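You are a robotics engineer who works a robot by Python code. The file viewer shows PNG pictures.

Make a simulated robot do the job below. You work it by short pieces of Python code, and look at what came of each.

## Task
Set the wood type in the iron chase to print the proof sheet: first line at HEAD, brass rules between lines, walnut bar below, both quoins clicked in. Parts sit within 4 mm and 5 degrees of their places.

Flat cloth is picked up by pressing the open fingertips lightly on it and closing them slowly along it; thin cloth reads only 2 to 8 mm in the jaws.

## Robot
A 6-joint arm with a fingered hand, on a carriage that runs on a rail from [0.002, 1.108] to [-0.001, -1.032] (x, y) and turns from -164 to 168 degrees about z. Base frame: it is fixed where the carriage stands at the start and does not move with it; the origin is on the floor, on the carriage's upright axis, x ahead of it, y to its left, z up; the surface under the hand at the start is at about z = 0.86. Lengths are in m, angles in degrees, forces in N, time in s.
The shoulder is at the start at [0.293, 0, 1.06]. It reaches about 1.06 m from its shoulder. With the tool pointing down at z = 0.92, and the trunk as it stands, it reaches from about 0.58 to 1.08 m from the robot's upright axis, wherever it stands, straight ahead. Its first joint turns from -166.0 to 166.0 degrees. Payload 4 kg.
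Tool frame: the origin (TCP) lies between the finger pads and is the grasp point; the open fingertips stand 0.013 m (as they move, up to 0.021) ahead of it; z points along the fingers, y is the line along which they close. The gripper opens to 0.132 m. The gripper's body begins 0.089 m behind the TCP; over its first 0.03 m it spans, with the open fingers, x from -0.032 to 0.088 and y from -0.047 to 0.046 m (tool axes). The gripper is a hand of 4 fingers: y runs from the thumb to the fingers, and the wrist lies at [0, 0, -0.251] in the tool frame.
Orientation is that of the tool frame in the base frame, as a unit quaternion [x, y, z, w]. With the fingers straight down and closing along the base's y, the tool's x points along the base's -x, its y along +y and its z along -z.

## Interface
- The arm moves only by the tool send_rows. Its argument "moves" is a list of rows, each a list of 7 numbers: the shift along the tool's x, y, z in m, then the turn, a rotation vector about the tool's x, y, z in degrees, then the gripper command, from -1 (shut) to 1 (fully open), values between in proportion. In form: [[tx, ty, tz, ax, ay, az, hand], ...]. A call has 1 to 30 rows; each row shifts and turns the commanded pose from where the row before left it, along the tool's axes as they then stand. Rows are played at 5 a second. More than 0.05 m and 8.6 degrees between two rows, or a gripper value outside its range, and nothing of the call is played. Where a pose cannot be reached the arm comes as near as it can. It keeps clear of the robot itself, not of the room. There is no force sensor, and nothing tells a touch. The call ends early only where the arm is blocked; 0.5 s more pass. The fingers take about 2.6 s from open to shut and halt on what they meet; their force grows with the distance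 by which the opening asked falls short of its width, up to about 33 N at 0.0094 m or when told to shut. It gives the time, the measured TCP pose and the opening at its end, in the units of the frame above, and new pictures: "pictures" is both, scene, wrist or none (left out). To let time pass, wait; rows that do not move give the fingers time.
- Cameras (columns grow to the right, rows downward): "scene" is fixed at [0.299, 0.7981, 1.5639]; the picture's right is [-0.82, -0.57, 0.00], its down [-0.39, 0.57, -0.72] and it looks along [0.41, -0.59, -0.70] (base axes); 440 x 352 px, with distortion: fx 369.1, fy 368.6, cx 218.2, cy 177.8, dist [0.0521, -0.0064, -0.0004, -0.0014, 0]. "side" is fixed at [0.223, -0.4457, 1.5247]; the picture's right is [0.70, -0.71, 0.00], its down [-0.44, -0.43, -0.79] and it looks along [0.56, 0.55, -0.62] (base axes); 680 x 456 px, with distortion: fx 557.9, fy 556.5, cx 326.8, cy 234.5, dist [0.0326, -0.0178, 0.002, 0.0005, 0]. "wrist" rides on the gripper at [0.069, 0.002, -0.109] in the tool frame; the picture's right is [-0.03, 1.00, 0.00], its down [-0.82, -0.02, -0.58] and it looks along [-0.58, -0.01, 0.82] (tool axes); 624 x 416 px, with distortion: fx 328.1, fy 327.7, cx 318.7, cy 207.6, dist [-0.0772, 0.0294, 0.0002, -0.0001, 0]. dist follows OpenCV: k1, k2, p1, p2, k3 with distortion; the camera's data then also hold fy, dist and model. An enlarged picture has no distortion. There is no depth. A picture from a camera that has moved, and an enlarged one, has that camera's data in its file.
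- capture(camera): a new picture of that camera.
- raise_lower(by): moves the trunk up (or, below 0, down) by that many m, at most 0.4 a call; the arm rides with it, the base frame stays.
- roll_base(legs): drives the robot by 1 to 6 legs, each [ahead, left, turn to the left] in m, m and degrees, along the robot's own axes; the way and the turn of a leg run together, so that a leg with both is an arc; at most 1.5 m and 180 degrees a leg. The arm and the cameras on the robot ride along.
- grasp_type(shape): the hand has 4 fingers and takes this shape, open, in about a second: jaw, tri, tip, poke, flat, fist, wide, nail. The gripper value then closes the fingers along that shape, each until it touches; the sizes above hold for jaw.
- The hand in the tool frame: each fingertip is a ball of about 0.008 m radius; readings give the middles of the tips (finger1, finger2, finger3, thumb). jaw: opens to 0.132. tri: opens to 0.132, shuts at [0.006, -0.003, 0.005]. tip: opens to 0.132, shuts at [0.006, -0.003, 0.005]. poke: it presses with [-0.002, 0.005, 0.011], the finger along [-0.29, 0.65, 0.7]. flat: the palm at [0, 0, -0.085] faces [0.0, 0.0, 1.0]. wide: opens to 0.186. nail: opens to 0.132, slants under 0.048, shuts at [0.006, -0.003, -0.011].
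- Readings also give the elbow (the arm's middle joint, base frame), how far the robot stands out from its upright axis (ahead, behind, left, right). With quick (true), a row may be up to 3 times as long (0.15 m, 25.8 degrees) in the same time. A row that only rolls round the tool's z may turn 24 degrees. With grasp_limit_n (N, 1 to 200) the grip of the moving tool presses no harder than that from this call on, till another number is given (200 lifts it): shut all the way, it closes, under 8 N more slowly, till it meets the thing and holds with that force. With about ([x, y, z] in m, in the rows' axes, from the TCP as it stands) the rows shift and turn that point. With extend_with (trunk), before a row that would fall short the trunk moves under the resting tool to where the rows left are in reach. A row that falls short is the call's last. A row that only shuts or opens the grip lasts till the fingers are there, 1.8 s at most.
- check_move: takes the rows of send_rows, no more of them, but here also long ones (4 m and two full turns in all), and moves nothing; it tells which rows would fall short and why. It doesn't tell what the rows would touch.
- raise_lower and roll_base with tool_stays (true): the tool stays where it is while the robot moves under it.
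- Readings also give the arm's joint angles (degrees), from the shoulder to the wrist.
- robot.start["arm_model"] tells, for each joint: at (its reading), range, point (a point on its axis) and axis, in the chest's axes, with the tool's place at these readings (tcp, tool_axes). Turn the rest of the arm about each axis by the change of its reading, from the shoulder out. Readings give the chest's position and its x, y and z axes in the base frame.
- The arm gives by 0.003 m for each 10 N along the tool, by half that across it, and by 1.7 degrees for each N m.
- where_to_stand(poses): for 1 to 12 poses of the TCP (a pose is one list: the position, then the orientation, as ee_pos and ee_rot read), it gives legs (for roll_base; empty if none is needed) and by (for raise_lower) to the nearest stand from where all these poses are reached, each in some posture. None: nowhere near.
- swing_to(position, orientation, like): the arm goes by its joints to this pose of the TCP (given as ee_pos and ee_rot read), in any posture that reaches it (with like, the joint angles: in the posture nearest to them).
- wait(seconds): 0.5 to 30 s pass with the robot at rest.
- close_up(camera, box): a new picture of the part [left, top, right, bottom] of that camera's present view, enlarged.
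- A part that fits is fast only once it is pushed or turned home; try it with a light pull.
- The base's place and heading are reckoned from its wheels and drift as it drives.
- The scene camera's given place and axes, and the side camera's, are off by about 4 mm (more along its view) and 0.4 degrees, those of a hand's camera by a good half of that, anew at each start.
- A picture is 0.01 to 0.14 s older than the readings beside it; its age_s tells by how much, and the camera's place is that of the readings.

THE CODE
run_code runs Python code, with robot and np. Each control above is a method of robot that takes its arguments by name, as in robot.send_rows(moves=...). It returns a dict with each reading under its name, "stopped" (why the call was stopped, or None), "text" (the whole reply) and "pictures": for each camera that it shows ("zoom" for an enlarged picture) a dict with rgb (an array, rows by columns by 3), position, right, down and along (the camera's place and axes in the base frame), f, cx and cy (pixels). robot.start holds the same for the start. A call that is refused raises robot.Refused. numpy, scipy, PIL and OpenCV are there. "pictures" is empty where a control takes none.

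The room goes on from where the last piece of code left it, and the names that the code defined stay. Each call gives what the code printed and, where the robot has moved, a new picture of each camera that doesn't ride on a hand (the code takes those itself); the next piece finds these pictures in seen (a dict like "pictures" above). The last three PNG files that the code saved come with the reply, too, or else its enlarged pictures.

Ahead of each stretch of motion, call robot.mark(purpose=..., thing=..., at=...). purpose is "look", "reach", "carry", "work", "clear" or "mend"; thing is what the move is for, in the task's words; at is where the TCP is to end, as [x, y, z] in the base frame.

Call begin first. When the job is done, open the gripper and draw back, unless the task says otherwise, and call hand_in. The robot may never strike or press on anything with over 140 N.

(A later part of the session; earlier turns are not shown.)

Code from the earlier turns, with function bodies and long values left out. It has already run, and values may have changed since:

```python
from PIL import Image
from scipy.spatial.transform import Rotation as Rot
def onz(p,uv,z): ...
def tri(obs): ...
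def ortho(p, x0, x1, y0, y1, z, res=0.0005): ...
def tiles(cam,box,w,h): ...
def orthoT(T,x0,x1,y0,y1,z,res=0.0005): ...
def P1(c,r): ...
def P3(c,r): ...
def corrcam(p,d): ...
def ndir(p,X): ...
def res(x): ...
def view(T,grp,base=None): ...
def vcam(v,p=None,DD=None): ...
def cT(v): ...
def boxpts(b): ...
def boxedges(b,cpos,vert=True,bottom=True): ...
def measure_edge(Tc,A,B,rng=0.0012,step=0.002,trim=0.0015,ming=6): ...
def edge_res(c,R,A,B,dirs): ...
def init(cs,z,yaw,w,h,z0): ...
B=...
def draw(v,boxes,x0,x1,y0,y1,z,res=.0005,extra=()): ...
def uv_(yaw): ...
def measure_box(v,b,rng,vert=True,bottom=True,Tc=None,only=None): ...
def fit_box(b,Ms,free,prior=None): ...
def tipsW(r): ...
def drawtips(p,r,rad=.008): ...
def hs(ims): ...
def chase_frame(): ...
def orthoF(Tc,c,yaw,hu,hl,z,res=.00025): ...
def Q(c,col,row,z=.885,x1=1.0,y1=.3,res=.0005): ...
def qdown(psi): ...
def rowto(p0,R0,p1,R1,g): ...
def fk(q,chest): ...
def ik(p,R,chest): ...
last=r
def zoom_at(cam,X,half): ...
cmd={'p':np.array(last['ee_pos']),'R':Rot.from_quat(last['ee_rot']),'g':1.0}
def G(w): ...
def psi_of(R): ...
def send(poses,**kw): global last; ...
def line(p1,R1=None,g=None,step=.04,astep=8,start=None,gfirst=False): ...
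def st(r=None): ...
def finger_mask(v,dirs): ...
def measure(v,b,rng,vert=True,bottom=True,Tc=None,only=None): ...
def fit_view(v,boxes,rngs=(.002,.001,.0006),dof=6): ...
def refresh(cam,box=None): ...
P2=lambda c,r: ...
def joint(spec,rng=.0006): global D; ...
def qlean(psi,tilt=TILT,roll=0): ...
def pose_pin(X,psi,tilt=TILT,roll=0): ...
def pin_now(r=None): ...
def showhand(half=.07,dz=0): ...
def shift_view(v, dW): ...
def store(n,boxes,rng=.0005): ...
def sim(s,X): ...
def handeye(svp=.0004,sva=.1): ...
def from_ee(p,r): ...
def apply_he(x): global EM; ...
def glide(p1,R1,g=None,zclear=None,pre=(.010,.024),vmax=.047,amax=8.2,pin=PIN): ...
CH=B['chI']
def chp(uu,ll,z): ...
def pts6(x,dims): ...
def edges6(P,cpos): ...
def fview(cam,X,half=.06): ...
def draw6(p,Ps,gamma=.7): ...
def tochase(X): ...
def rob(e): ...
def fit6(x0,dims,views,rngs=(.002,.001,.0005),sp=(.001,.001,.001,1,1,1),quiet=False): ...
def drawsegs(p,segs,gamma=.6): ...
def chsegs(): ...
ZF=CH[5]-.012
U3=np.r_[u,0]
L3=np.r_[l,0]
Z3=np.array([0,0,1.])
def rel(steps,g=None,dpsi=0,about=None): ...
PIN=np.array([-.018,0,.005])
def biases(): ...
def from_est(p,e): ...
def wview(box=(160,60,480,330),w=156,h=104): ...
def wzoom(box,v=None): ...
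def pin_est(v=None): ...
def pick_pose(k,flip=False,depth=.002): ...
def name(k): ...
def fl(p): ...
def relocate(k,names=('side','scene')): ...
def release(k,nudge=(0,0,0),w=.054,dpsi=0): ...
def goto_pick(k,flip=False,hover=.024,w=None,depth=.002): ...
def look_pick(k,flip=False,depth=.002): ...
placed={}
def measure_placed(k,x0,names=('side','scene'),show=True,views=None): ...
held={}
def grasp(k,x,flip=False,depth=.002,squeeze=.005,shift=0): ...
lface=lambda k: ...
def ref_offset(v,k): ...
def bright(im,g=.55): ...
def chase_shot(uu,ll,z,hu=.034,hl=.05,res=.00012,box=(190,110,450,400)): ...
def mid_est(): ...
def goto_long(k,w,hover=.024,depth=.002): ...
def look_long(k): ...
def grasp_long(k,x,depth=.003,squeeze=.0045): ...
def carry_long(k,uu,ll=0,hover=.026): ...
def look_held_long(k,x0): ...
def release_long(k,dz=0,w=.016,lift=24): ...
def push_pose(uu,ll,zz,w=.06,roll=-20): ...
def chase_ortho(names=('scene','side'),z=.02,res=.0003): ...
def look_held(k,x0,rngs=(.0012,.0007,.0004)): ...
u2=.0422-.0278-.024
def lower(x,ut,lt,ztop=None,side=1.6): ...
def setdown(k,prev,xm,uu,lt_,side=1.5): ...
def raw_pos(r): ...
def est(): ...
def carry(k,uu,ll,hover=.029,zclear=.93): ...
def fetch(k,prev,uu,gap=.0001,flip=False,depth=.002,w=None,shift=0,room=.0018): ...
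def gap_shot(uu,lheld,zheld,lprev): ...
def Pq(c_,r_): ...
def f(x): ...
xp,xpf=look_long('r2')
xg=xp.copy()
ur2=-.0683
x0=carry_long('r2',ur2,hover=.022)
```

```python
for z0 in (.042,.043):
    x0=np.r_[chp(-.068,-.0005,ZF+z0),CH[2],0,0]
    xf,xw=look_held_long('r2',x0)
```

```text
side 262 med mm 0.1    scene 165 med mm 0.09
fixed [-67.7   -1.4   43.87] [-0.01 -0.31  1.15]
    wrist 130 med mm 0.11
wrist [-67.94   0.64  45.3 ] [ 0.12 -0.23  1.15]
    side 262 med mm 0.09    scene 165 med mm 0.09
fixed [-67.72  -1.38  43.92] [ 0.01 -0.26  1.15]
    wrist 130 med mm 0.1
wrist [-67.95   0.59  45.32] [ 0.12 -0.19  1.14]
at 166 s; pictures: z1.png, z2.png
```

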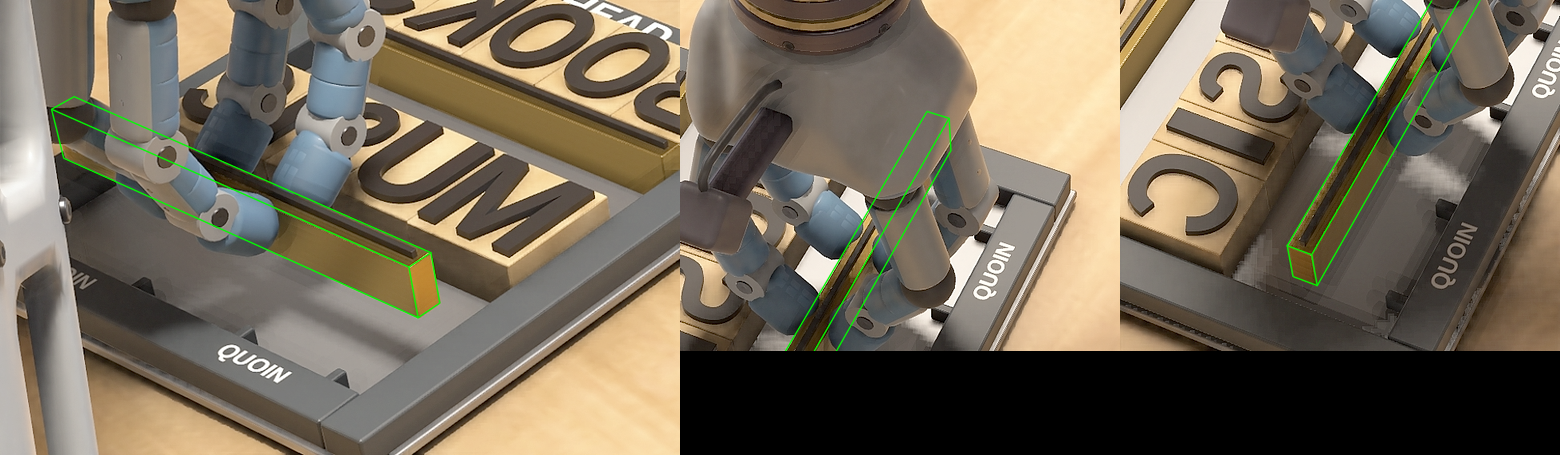

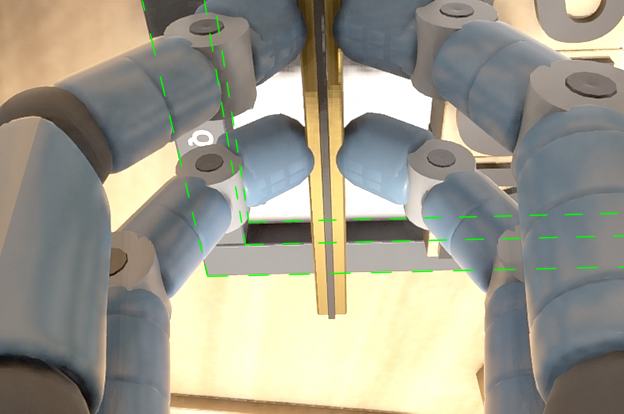

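```python
send(rel([(-.4,1.2,-4),(-.4,1.2,-9.5)])); st()
y=xf.copy(); y[:3]+=U3*-.0004+L3*.0012+Z3*-.0095
xf,xw=look_held_long('r2',y)
t=tochase(xf)*1e3; dl=-.15-t[1]; dz=20.1-t[2]; print(dl,dz)
assert abs(dl)<1.2 and abs(t[2]-34.4)<2
send(rel([(0,dl,-1.5),(0,dl,dz*.45),(0,dl,dz*.8),(0,dl,dz)])); st()
y=xf.copy(); y[:3]+=L3*dl*1e-3+Z3*dz*1e-3
xf,xw=look_held_long('r2',y)
```

```text
t 167.2 pos [0.6223 0.429  0.9007] err mm [-2.08 -1.2  -2.5 ] psi 11.12 rot err [-0.07 -0.07 -0.14] w 0.0099
   tips [[0.018, 0.0104, 0.0037], [-0.0181, 0.0099, 0.0025], [-0.0181, -0.0103, 0.0036], [0.018, -0.01, 0.0037]] chest [0.319, -0.0004, 0.9306]
    side 260 med mm 0.08    scene 161 med mm 0.18
fixed [-67.1    0.11  33.88] [-0.14 -0.58  1.41]
    wrist 129 med mm 0.1
wrist [-67.41   2.31  35.19] [ 0.05 -0.52  1.4 ]
-0.25652241148693666 -13.78430496109518
t 168.3 pos [0.622  0.4296 0.8886] err mm [-2.43 -0.34 -0.82] psi 11.12 rot err [-0.07 -0.07 -0.14] w 0.0099
   tips [[0.018, 0.0104, 0.0037], [-0.0181, 0.0099, 0.0025], [-0.0181, -0.0103, 0.0036], [0.018, -0.01, 0.0037]] chest [0.319, -0.0004, 0.9307]
    side 232 med mm 0.09    scene 153 med mm 0.21
fixed [-67.13  -0.26  20.69] [-0.28 -0.51  1.82]
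    wrist 128 med mm 0.09
wrist [-67.48   0.62  22.07] [ 0.05 -0.5   1.81]
at 168 s; pictures: scene, side, z1.png, z2.png
```

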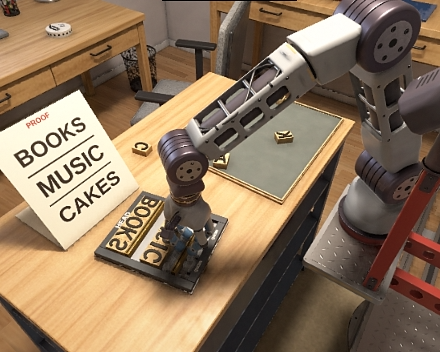

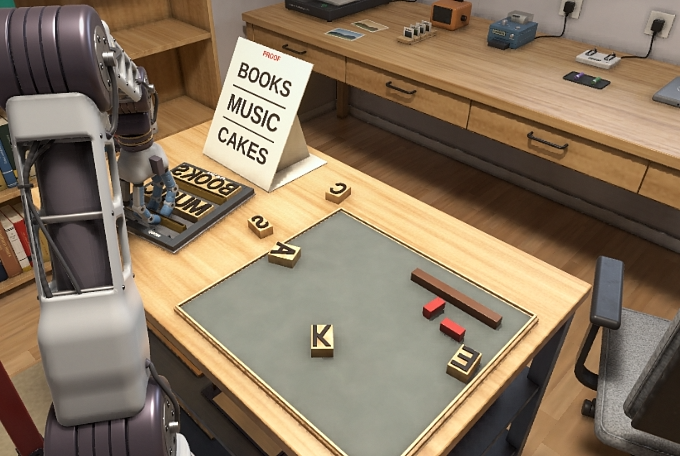

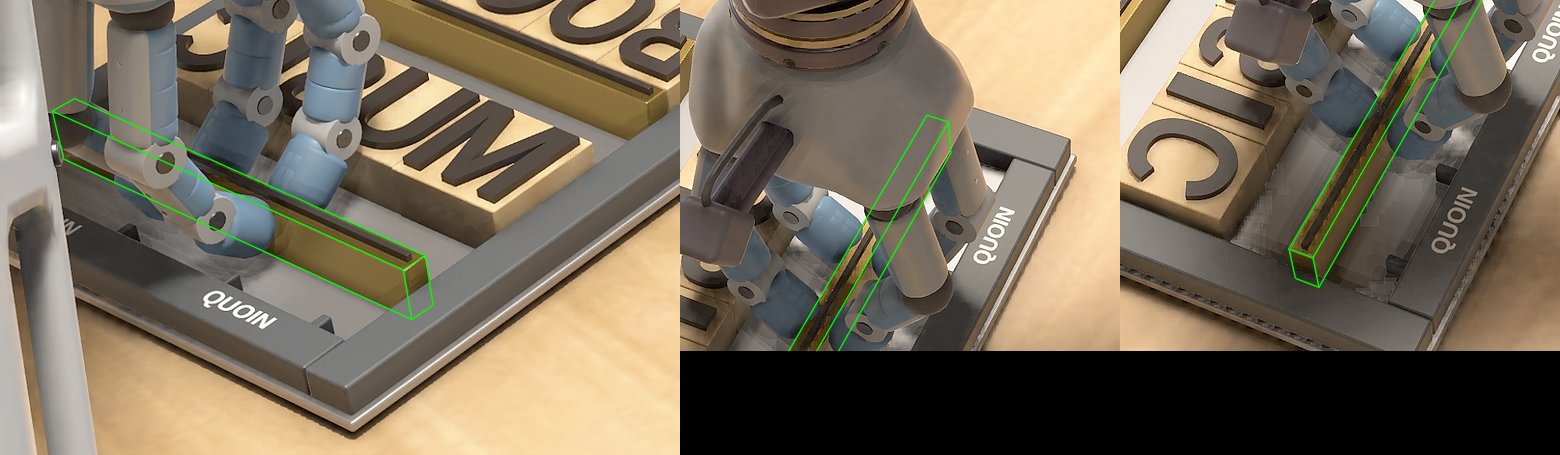

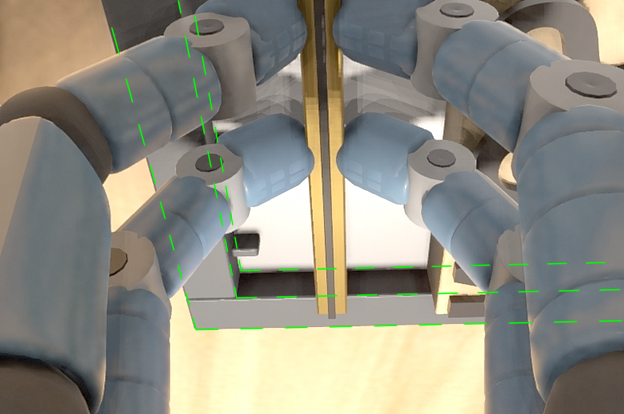

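```python
send(release_long('r2',-.4,w=.015))
kw=dict(w=.10,roll=-13); g=G(.10)
robot.mark(purpose='reach',thing='second brass rule',at=fl(push_pose(-82.5,0,18,**kw)[0]))
p,R=push_pose(-83,0,36,**kw)
send(line(p,R,g,step=.012,astep=7)); st()
T=np.array([tochase(t)*1e3 for t in tipsW(est())]); print(T)
ft_=T[2:].mean(0); du=-82.5-ft_[0]; dz=18-ft_[2]; print(du,dz)
send(rel([(du,0,dz*.4),(du,0,dz*.75),(du,0,dz)])); st()
T=np.array([tochase(t)*1e3 for t in tipsW(est())]); print(T)
Image.fromarray(hs([drawtips(zoom_at(c_,chp(-.06,0,ZF+.02),.1),est()) for c_ in ('side','scene')])).save('z1.png')
```

```text
t 171.4 pos [0.6602 0.438  0.9195] err mm [-3.48  0.59 -0.88] psi 11.6 rot err [ 0.37  0.28 -0.36] w 0.0831
   tips [[0.0183, 0.0497, 0.0059], [-0.0184, 0.05, 0.0054], [-0.0177, -0.0504, 0.006], [0.0181, -0.0505, 0.0054]] chest [0.319, -0.0004, 0.9307]
[[ 21.5471  18.9557  59.2058]
 [ 21.7968 -17.7437  59.768 ]
 [-75.9415 -17.2318  36.7901]
 [-76.2398  18.5678  37.3449]]
-6.409350219200675 -19.06747825315027
t 172.5 pos [0.6548 0.4365 0.9019] err mm [-2.59  0.35  0.59] psi 11.58 rot err [ 0.36  0.44 -0.34] w 0.098
   tips [[0.0178, 0.0585, 0.0056], [-0.0178, 0.0584, 0.0044], [-0.017, -0.0577, 0.0061], [0.0181, -0.0584, 0.0047]] chest [0.3189, -0.0005, 0.9307]
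[[ 23.9116  18.4419  43.5947]
 [ 23.6175 -17.1601  44.6989]
 [-89.1754 -16.5522  17.1284]
 [-90.2404  18.5443  18.3795]]
at 172 s; pictures: scene, side, z1.png
```

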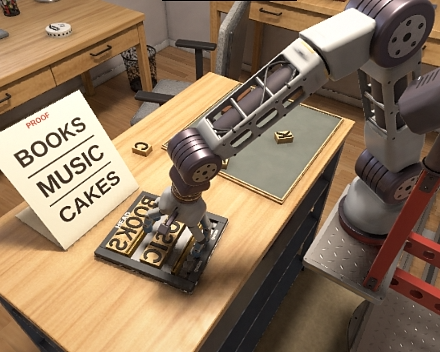

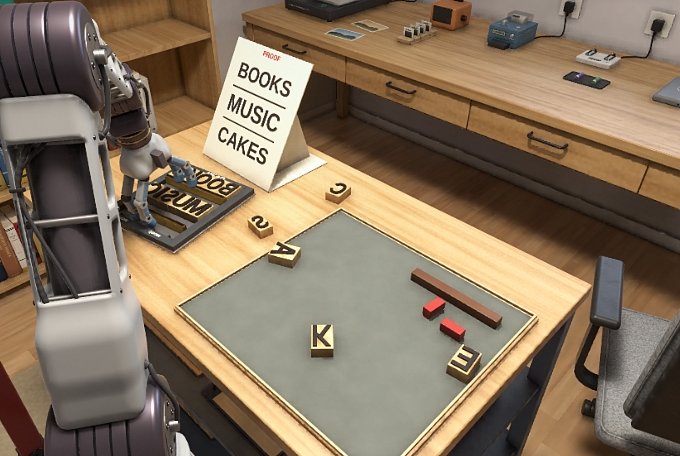

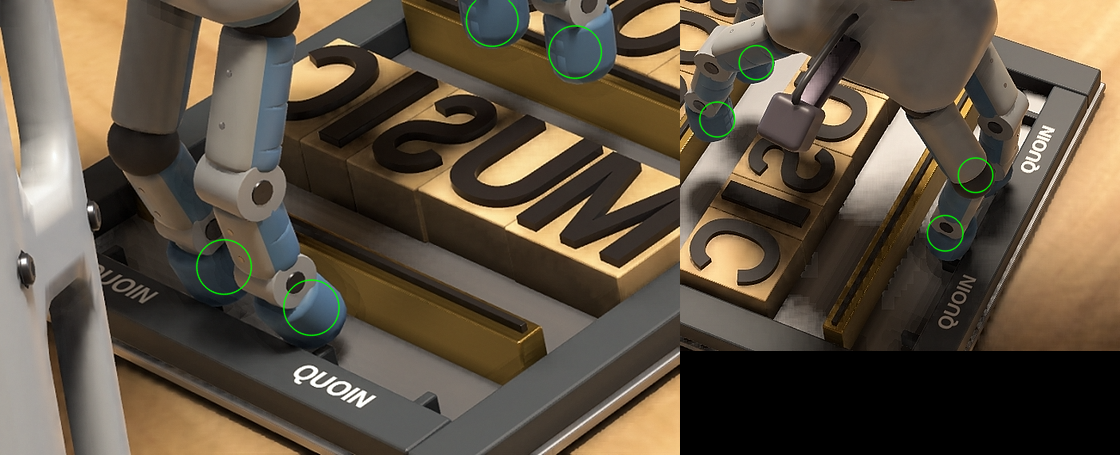

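```python
robot.mark(purpose='work',thing='second brass rule and second line',at=fl(cmd['p']+U3*.067))
send(rel([(4,0,0),(8,0,-.5),(12,0,-1.5),(17,0,-2),(23,0,-2),(29,0,-2),(35,0,-2),(39,0,-2),(43,0,-2),(48,0,-2),(53,0,-2),(58,0,-2),(61.5,0,-2),(64,0,-2)])); st()
T=np.array([tochase(t)*1e3 for t in tipsW(est())]); print(T)
Image.fromarray(chase_ortho()).save('z1.png')
```

```text
t 175.5 pos [0.7181 0.4489 0.8979] err mm [-2.05  0.17 -1.41] psi 11.67 rot err [ 0.38  0.29 -0.43] w 0.0998
   tips [[0.0178, 0.0585, 0.0056], [-0.0178, 0.0584, 0.0044], [-0.0188, -0.0579, 0.0054], [0.0181, -0.0584, 0.0047]] chest [0.319, -0.0004, 0.9307]
[[ 88.3162  18.3385  40.3531]
 [ 88.0357 -17.262   41.5103]
 [-25.1111 -18.5381  14.6057]
 [-25.8423  18.3604  15.1666]]
at 176 s; pictures: scene, side, z1.png
```

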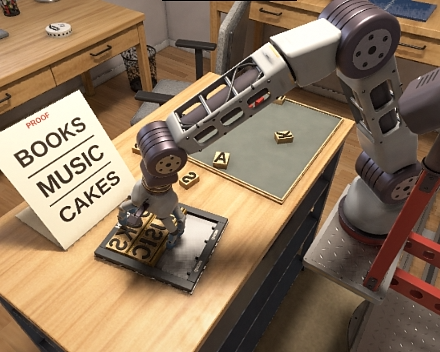

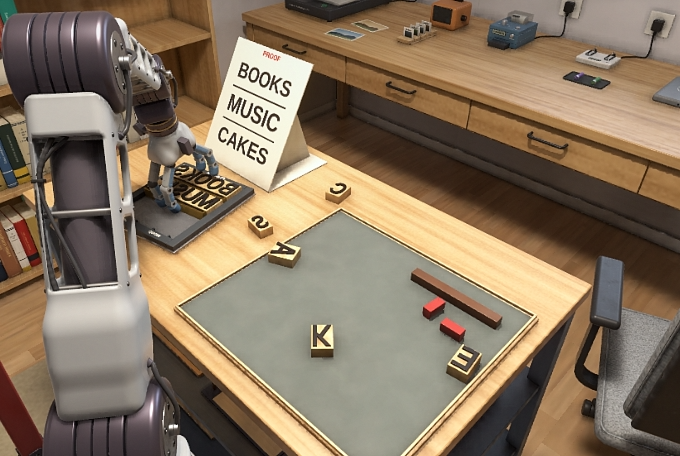

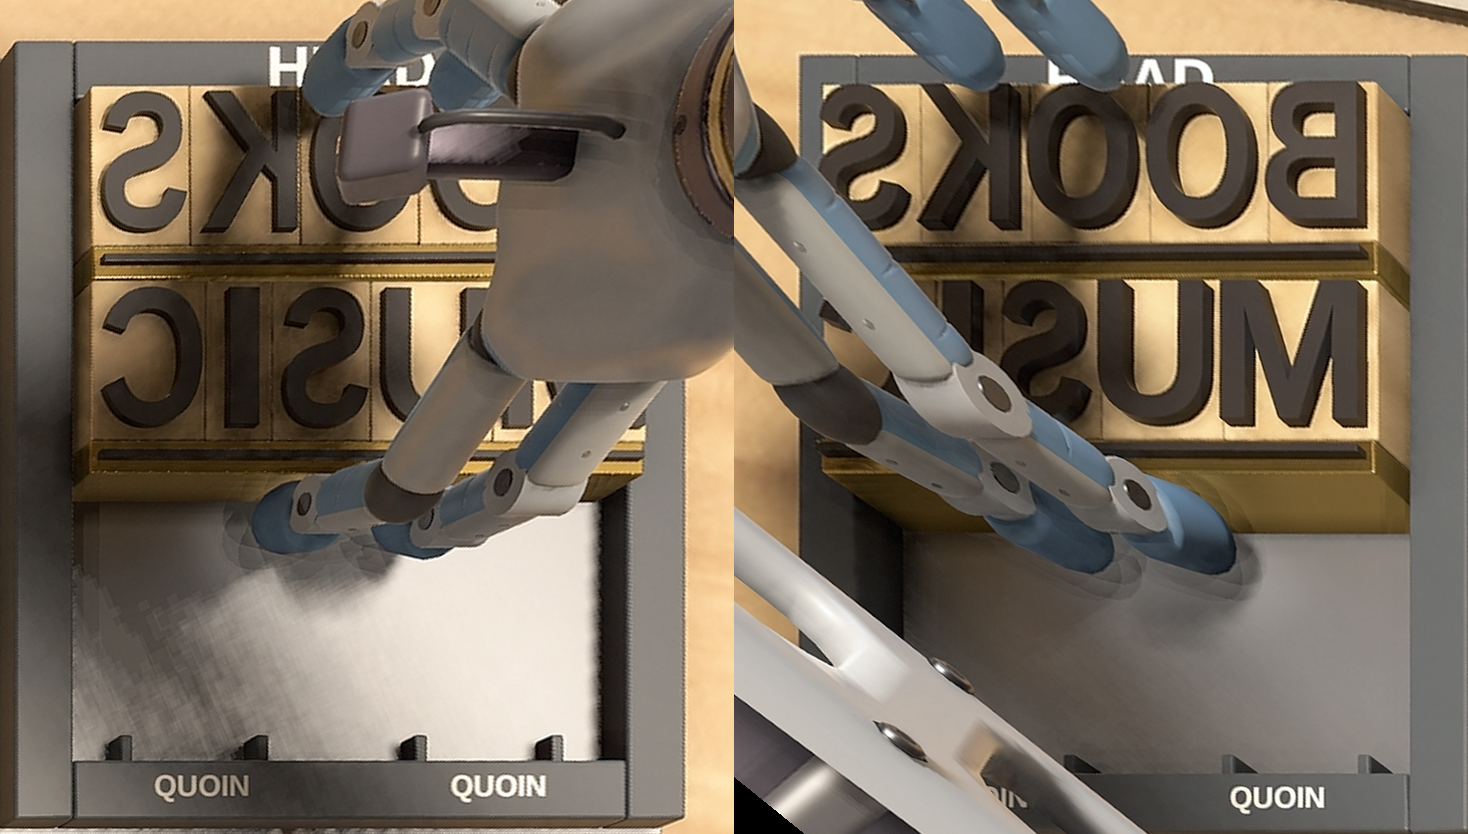

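```python
send(rel([(1.2,0,0),(2.2,0,0)])); st()
robot.mark(purpose='clear',thing='second brass rule',at=fl(cmd['p']-U3*.006+[0,0,.028]))
send(rel([(-3,0,2),(-5,0,12,G(.054)),(-6,0,28,G(.054))]))
def glide(p1,R1,g=None,zclear=None,pre=(.010,.024),vmax=.047,amax=8.2,pin=PIN,bow=(0,0,0)):
    p0,R0=cmd['p'],cmd['R']; g=cmd['g'] if g is None else g
    a=p0+R0.apply(pin); b=np.array(p1)+R1.apply(pin)
    out=[(p0+[0,0,h],R0,cmd['g']) for h in pre]
    a=a+[0,0,pre[-1] if len(pre) else 0]
    zc=max(a[2],b[2]) if zclear is None else max(zclear,a[2],b[2])
    rv=(R1*R0.inv()).as_rotvec()
    for n in range(2,31):
        t=np.arange(0,n+1)/n
        e=min(.5,1.6/n); s=np.where(t<e,t*t/(2*e),np.where(t>1-e,(1-e)-(1-t)**2/(2*e),t-e/2))/(1-e)
        X=a+np.outer(s,b-a)+np.outer(4*s*(1-s),bow)
        up=np.clip(t*n/1.6,0,1); dn=np.clip((1-t)*n/1.6,0,1)
        X[:,2]=zc-(zc-a[2])*(1-np.sin(up*np.pi/2))-(zc-b[2])*(1-np.sin(dn*np.pi/2))
        Rs=[Rot.from_rotvec(rv*si)*R0 for si in s]
        Ps=np.array([x-r_.apply(pin) for x,r_ in zip(X,Rs)])
        if np.linalg.norm(np.diff(Ps,axis=0),axis=1).max()<=vmax and np.diff(s).max()*np.degrees(np.linalg.norm(rv))<=amax: break
    return out+[(Ps[i],Rs[i],g) for i in range(1,n+1)]
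def goto_pick(k,flip=False,hover=.024,w=None,depth=.002,bow=(0,0,0)):
    X,psi=pick_pose(k,flip,depth); bp,br=biases()
    p,R=pose_pin(X+[0,0,hover]-bp,psi); R=Rot.from_rotvec(-br)*R
    robot.mark(purpose='reach',thing=name(k),at=fl(p-[0,0,hover]))
    send(glide(p,R,g=None if w is None else G(w),zclear=.925,pre=(),bow=bow)); st()
goto_pick('C2',w=.054,depth=0,bow=(-.035,-.05,0)); xp=look_pick('C2')
Image.fromarray(chase_ortho()).save('z2.png')
```

```text
t 176.2 pos [0.7192 0.4483 0.8975] err mm [-3.1  -0.86 -1.81] psi 11.6 rot err [ 0.37  0.28 -0.36] w 0.0998
   tips [[0.0178, 0.0585, 0.0056], [-0.0178, 0.0584, 0.0044], [-0.0188, -0.0579, 0.0054], [0.0175, -0.0604, 0.0054]] chest [0.319, -0.0004, 0.9307]
t 179.8 pos [0.946  0.2481 0.9124] err mm [-0.89  0.56 -4.25] psi 9.8 rot err [ 0.27  0.24 -0.11] w 0.0543
   tips [[0.0177, 0.0356, 0.0051], [-0.0178, 0.0348, 0.0055], [-0.0184, -0.0333, 0.0047], [0.0183, -0.035, 0.0045]] chest [0.3191, -0.0004, 0.9306]
    wrist 98 med mm 0.04
seen minus model mm [-0.47 -0.14  0.88] yaw -0.24
at 180 s; pictures: scene, side, z1.png, z2.png
```

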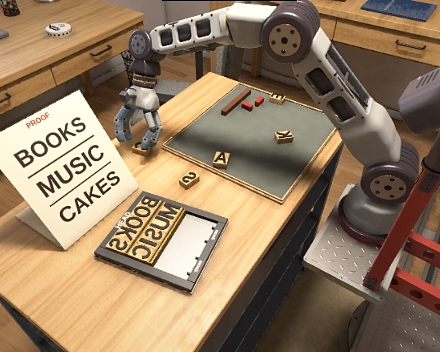

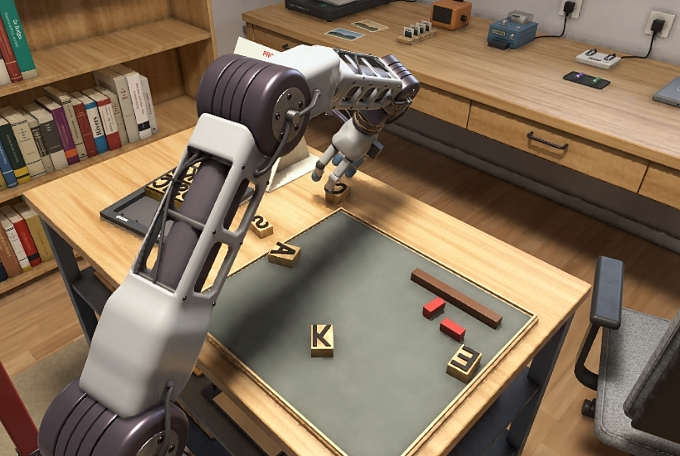

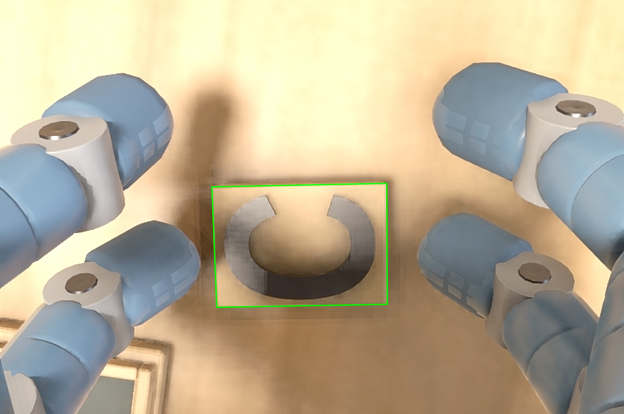

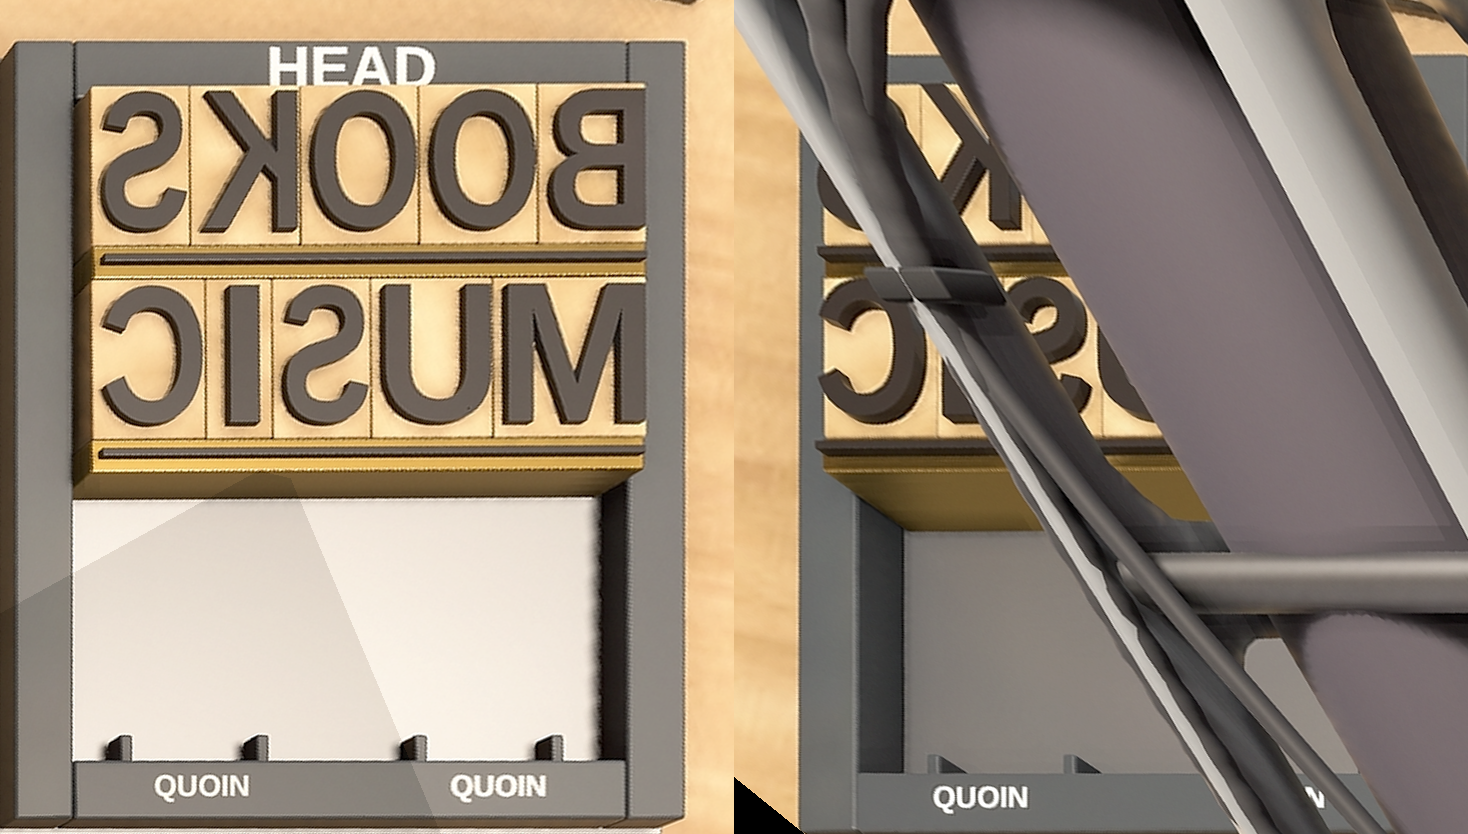

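```python
def grasp(k,x,flip=False,depth=.002,squeeze=.005,shift=0):
    b=B[k]; psi=x[3]+(180 if flip else 0); lt=np.r_[uv_(psi+90),0]
    X=x[:3]-lt*.002; X[2]=(x[2]+b[5])/2-depth
    d=X-pin_est(); dpsi=(psi-psi_of(Rot.from_quat(est()['ee_rot']))+180)%360-180
    a=cmd['p']+cmd['R'].apply(PIN); R=Rot.from_euler('z',dpsi,degrees=True)*cmd['R']; p=a+d-R.apply(PIN); g=cmd['g']; gc=G(b[4]-squeeze)
    robot.mark(purpose='reach',thing=name(k),at=fl(p))
    send([(p-d*Z3*.55,R,g),(p-d*Z3*.2,R,g),(p,R,g)])
    e=X-pin_est(); print('move mm',np.round(d*1e3,2),'left over',np.round(e*1e3,2))
    if abs(e[2])>.0008: p=p+Z3*e[2]*.8
    send([(p,R,gc),(p,R,gc)]); st()
    t=np.array(last['fingertips']); gap=t[1,1]-t[2,1]-.016; print('pair gap mm',round(gap*1e3,1))
    Re=Rot.from_quat(est()['ee_rot'])
    held.update(k=k,flip=flip,off=Re.inv().apply(np.r_[x[:2],(x[2]+b[5])/2]-pin_est()))
    return gap
def held_shot(uu,ll,zheld,lprev,hl=.026):
    v=wview((230,130,410,410),104,70); Tc=cT(v)
    a=bright(orthoF(Tc,chp(uu,ll,0),CH[2],.036,hl,ZF+zheld,.0001))
    c_=bright(orthoF(Tc,chp(uu,lprev,0),CH[2],.036,.03,ZF+.020,.0001))
    Image.fromarray(hs([a,c_])).save('z2.png'); print('cam',tochase(vcam(v)['position'])*1e3,'panel left edges',(ll+hl)*1e3,(lprev+.03)*1e3,'top',(uu+.036)*1e3,'zheld',zheld,'split',a.shape[1])
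u3=-.0648
g=grasp('C2',xp,depth=.0003); assert .041<g<.049
lt_=-.0839+B['C2'][3]/2
x0=carry('C2',u3,lt_+.0025,hover=.024)
xw,xf=look_held('C2',x0); print(u3,lt_,tochase(pin_est())*1e3)
```

```text
move mm [ -1.78  -1.15 -21.86] left over [-0.04  0.06 -0.59]
t 182.2 pos [0.9438 0.2472 0.8918] err mm [-1.36  0.8  -2.98] psi 9.6 rot err [ 0.16  0.23 -0.16] w 0.0431
   tips [[0.0178, 0.0287, 0.0052], [-0.0171, 0.0311, 0.0054], [-0.0179, -0.0309, 0.0065], [0.0177, -0.0285, 0.0053]] chest [0.319, -0.0004, 0.9307]
pair gap mm 46.0
t 184.8 pos [0.6373 0.3768 0.9234] err mm [-0.28 -0.84 -0.71] psi 11.06 rot err [-0.14  0.56 -0.06] w 0.0433
   tips [[0.0178, 0.0287, 0.0052], [-0.0181, 0.0303, 0.0046], [-0.0181, -0.0301, 0.0044], [0.0177, -0.0285, 0.0053]] chest [0.319, -0.0004, 0.9306]
wrist 83 [-63.42 -65.07  44.42] [-0.44 -0.31 -0.17] expected [-63.69 -65.36  44.15]
    side 102 med mm 0.12    scene 85 med mm 0.08
fixed [-63.46 -65.37  43.85] [-0.63 -1.53 -0.6 ]
-0.0648 -0.06709590679673547 [-63.8826 -67.458   44.7011]
at 185 s; pictures: scene, side, z1.png
```

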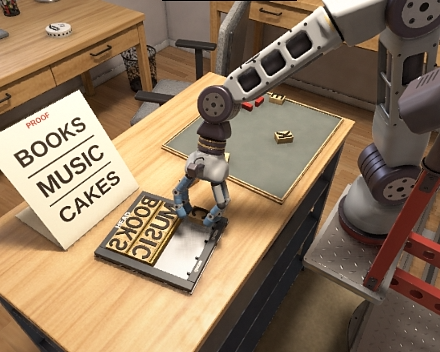

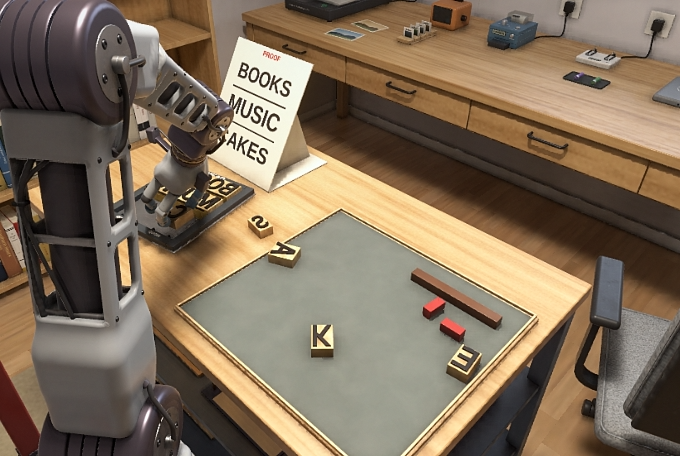

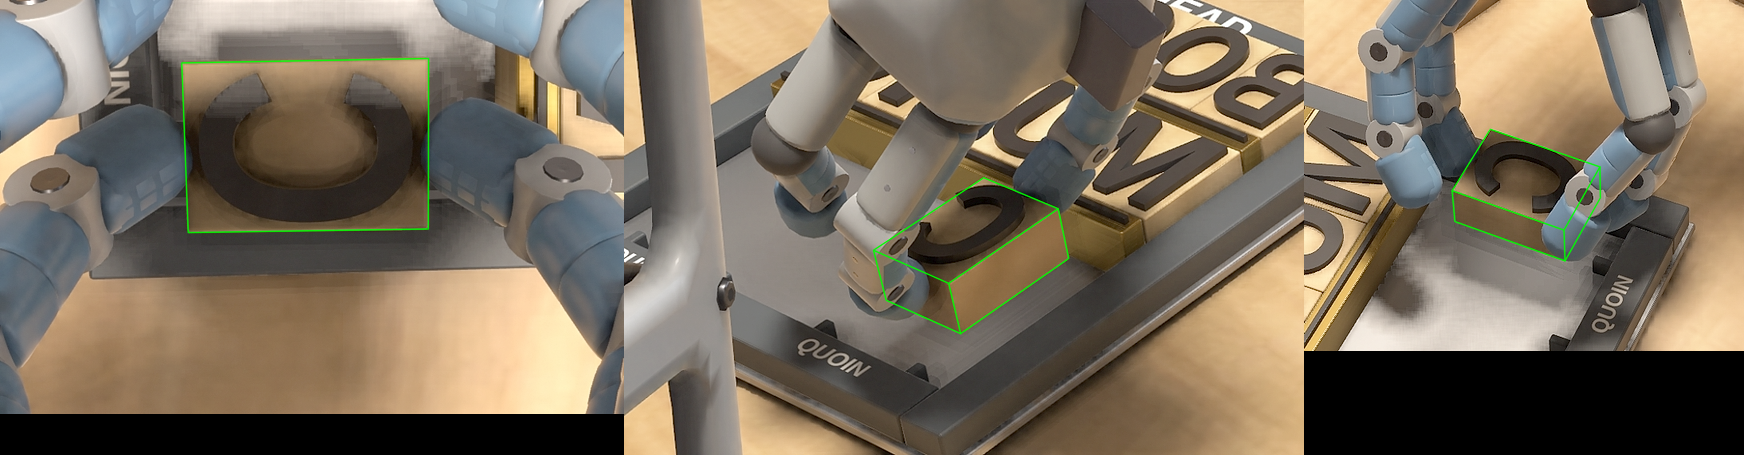

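```python
xm=(xw+xf)/2; xm[3]=xw[3]
zt3=23.8
y=lower(xm,u3,lt_+.0002,ztop=zt3,side=2.3)
xw,xf=look_held('C2',y); print(np.array([tochase(t)*1e3 for t in tipsW(est())]))
Image.fromarray(hs([bright(zoom_at(c_,tipsW(est())[2],.04)['rgb'],.7) for c_ in ('side','scene')])).save('z3.png')
held_shot(u3,lt_,tochase(xw)[2],-.08)
```

```text
lower -1.36 -1.67 -20.34 0.44
t 186.1 pos [0.635  0.3764 0.9027] err mm [-1.49  0.68 -1.08] psi 11.67 rot err [0.36 0.21 0.  ] w 0.0428
   tips [[0.0178, 0.0287, 0.0052], [-0.0181, 0.0303, 0.0046], [-0.0181, -0.0301, 0.0044], [0.0177, -0.0285, 0.0053]] chest [0.319, -0.0004, 0.9307]
wrist 82 [-65.59 -65.94  23.89] [ 0.49 -1.09 -0.39] expected [-65.83 -66.25  23.69]
    side 60 med mm 0.08    scene 82 med mm 0.12
fixed [-66.08 -66.    23.92] [ 0.41 -1.82  0.18]
[[-37.4904 -36.4703  40.8531]
 [-35.7048 -68.4159  24.4818]
 [-96.1022 -68.9313  24.7959]
 [-94.6889 -36.9104  40.8481]]
cam [-63.1472 -44.8162 167.3028] panel left edges -41.09590679673547 -50.0 top -28.8 zheld 0.023889513570165 split 520
at 186 s; pictures: scene, side, z1.png, z3.png, z2.png
```

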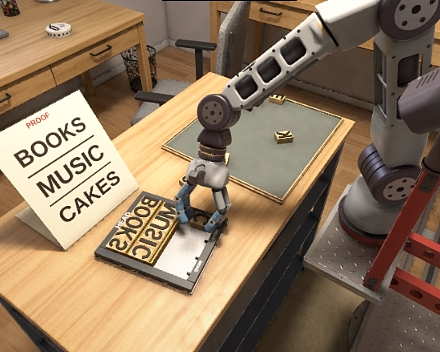

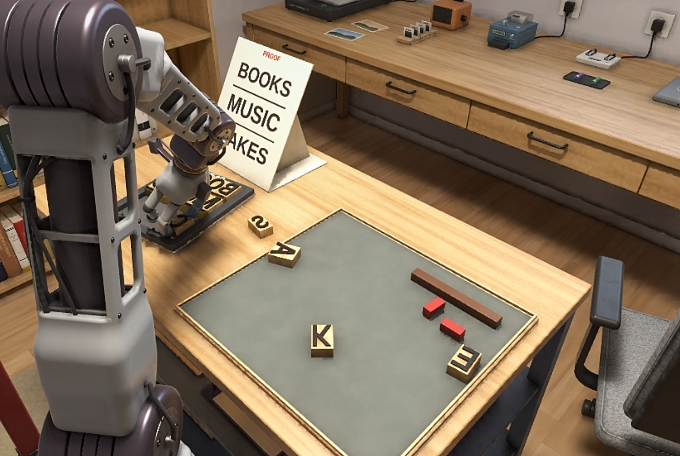

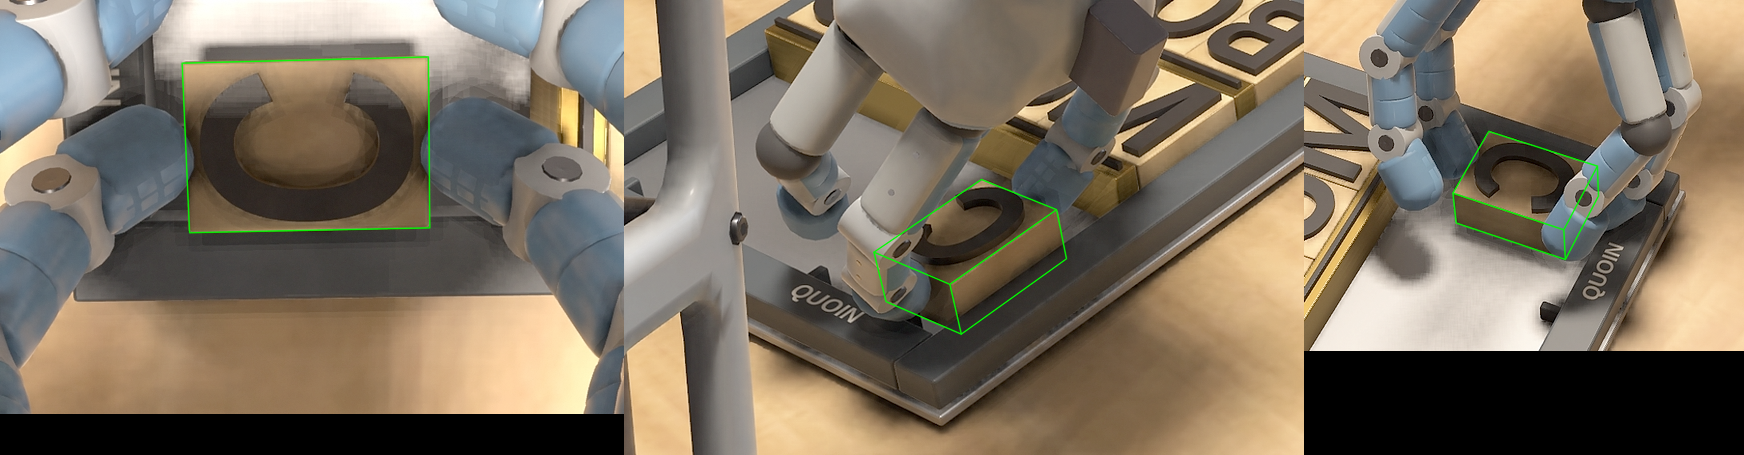

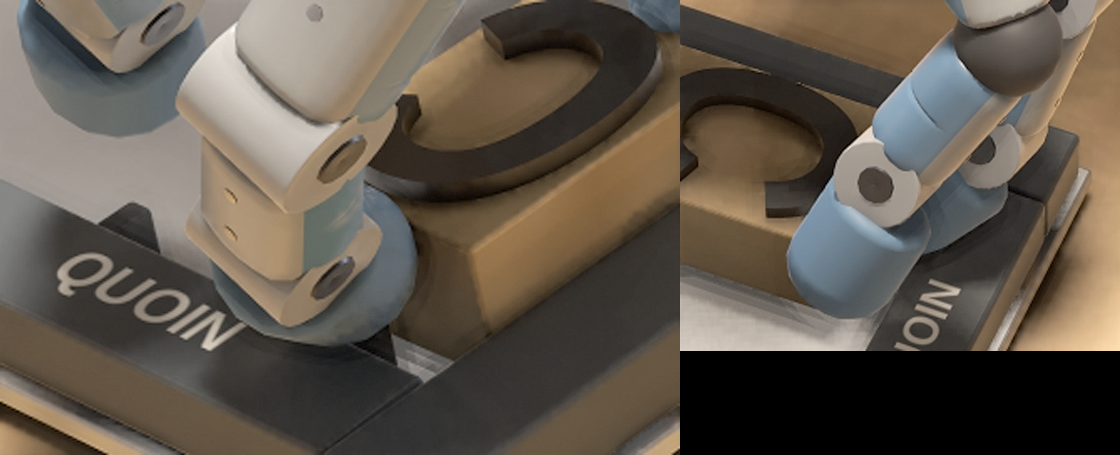

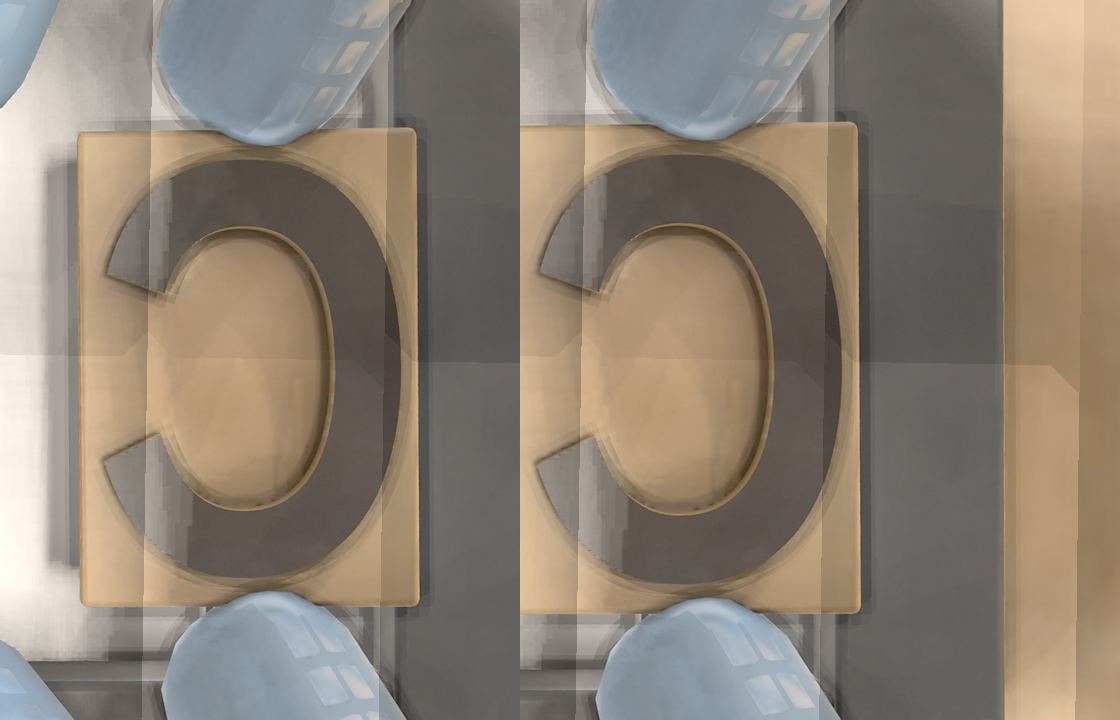

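```python
placed['C2']=np.r_[chp(-.0656,-.0668,ZF+.0201),CH[2],0,0]
release('C2')
goto_pick('A',depth=0); xp=look_pick('A')
measure_placed('C2',placed['C2'],('scene',))
```

```text
t 190.5 pos [0.7334 0.1597 0.9223] err mm [-0.72 -0.08 -3.51] psi -66.69 rot err [ 0.36  0.34 -0.27] w 0.0542
   tips [[0.0176, 0.0346, 0.0047], [-0.0182, 0.034, 0.0049], [-0.0182, -0.0342, 0.0054], [0.0185, -0.0357, 0.0052]] chest [0.319, -0.0004, 0.9307]
    wrist 104 med mm 0.03
seen minus model mm [-0.05 -0.75  0.49] yaw -0.14
    scene 178 med mm 0.07
C2 placed u,l,z [-65.99 -67.08  19.67] yaw 0.11 left face -50.27
at 191 s; pictures: scene, side, z1.png, z2.png
```

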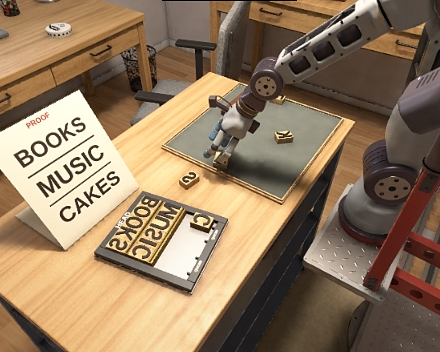

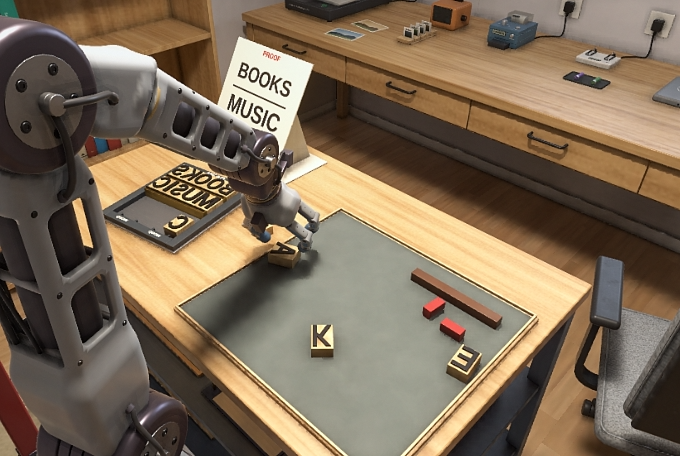

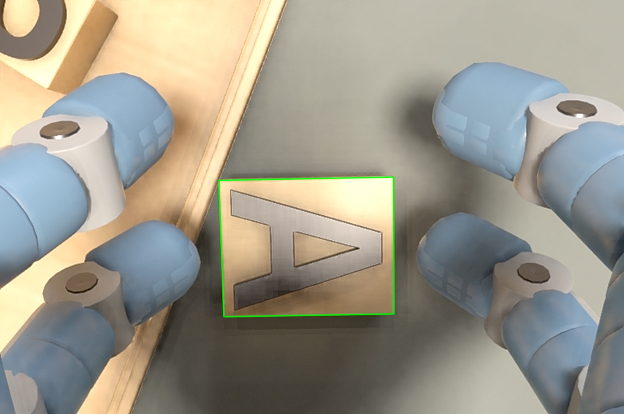

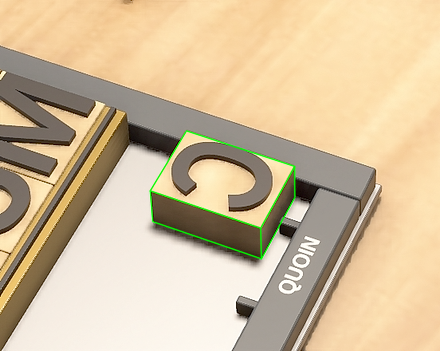

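```python
u3=-.0645
def bring(k,prev,xp,flip=False,gap=0,room=.0028,depth=.0003):
    g=grasp(k,xp,flip,depth=depth); assert .041<g<.049,'grip'
    lt_=lface(prev)+gap+B[k][3]/2
    x0=carry(k,u3,lt_+room)
    xw,xf=look_held(k,x0); xm=xw.copy()
    o=ref_offset(wview((190,200,450,400) if not (flip and k[0]=='K') else (190,20,450,230)),prev); xm[:3]-=(U3*o[0]*.3+L3*o[1]*.6+Z3*o[2]*.4)*1e-3
    xm[2]=xm[2]*.7+xf[2]*.3; xm[:3]+=U3*((xf-xm)[:3]@U3)*.4
    print('target',round(u3*1e3,2),round(lt_*1e3,2),'pin over top',round((pin_est()[2]-xw[2])*1e3,2))
    assert np.abs(xw[4:]).max()<3 and abs(tochase(xm)[1]-lt_-room)<.003,'in hand'
    return xm,lt_
def hover_down(k,prev,xm,lt_,side=2.4):
    y=lower(xm,u3,lt_,ztop=zt3,side=side)
    xw,xf=look_held(k,y); print('pin',tochase(pin_est())*1e3)
    held_shot(u3,lt_,tochase(xw)[2],lface(prev)-B[prev][3]/2)
    placed[k]=np.r_[xw[:2],ZF+.0201,CH[2],0,0]
placed['C2'][:3]+=L3*.0002
xm,lt_=bring('A','C2',xp)
hover_down('A','C2',xm,lt_)
```

```text
move mm [ -1.14  -0.56 -22.53] left over [ 0.03 -0.37 -0.28]
t 192.8 pos [0.7327 0.1599 0.9006] err mm [-0.3   0.73 -2.68] psi -67.09 rot err [ 0.26 -0.17 -0.16] w 0.0427
   tips [[0.0184, 0.0296, 0.0044], [-0.0181, 0.0309, 0.0059], [-0.0181, -0.0318, 0.006], [0.0188, -0.0285, 0.0039]] chest [0.319, -0.0004, 0.9307]
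pair gap mm 46.7
t 196.1 pos [0.6276 0.4137 0.9269] err mm [-2.06  0.16 -2.41] psi 11.32 rot err [ 0.08  0.07 -0.23] w 0.042
   tips [[0.0184, 0.0296, 0.0044], [-0.0181, 0.0297, 0.0068], [-0.0184, -0.0304, 0.0049], [0.0188, -0.0285, 0.0039]] chest [0.319, -0.0004, 0.9307]
wrist 76 [-64.77 -27.51  48.88] [ 0.74 -0.1   0.08] expected [-64.76 -28.35  49.  ]
    side 100 med mm 0.12    scene 84 med mm 0.12
fixed [-64.83 -27.39  48.12] [ 0.76 -2.14  1.01]
    wrist 90 med mm 0.04
ref C2 seen off by [0.   0.14 1.36] 0.07
target -64.5 -30.96 pin over top 0.14
lower 0.29 -3.36 -24.47 -0.74
t 197.6 pos [0.6286 0.4105 0.9027] err mm [-2.15  0.18 -2.14] psi 10.83 rot err [ 0.23  0.15 -0.44] w 0.0424
   tips [[0.0184, 0.0296, 0.0044], [-0.0178, 0.0303, 0.0048], [-0.0184, -0.0304, 0.0049], [0.0188, -0.0285, 0.0039]] chest [0.319, -0.0003, 0.9307]
wrist 61 [-64.5  -32.04  24.33] [-0.01 -0.22  0.01] expected [-64.87 -31.75  24.37]
    side 80 med mm 0.07    scene 73 med mm 0.39
fixed [-65.21 -31.72  24.74] [0.19 0.26 0.08]
pin [-64.9137 -33.3694  24.389 ]
cam [-62.213   -9.6073 167.4126] panel left edges -4.958291292927061 -36.87670367103458 top -28.500000000000004 zheld 0.024330535305822854 split 520
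at 198 s; pictures: scene, side, z1.png, z2.png
```

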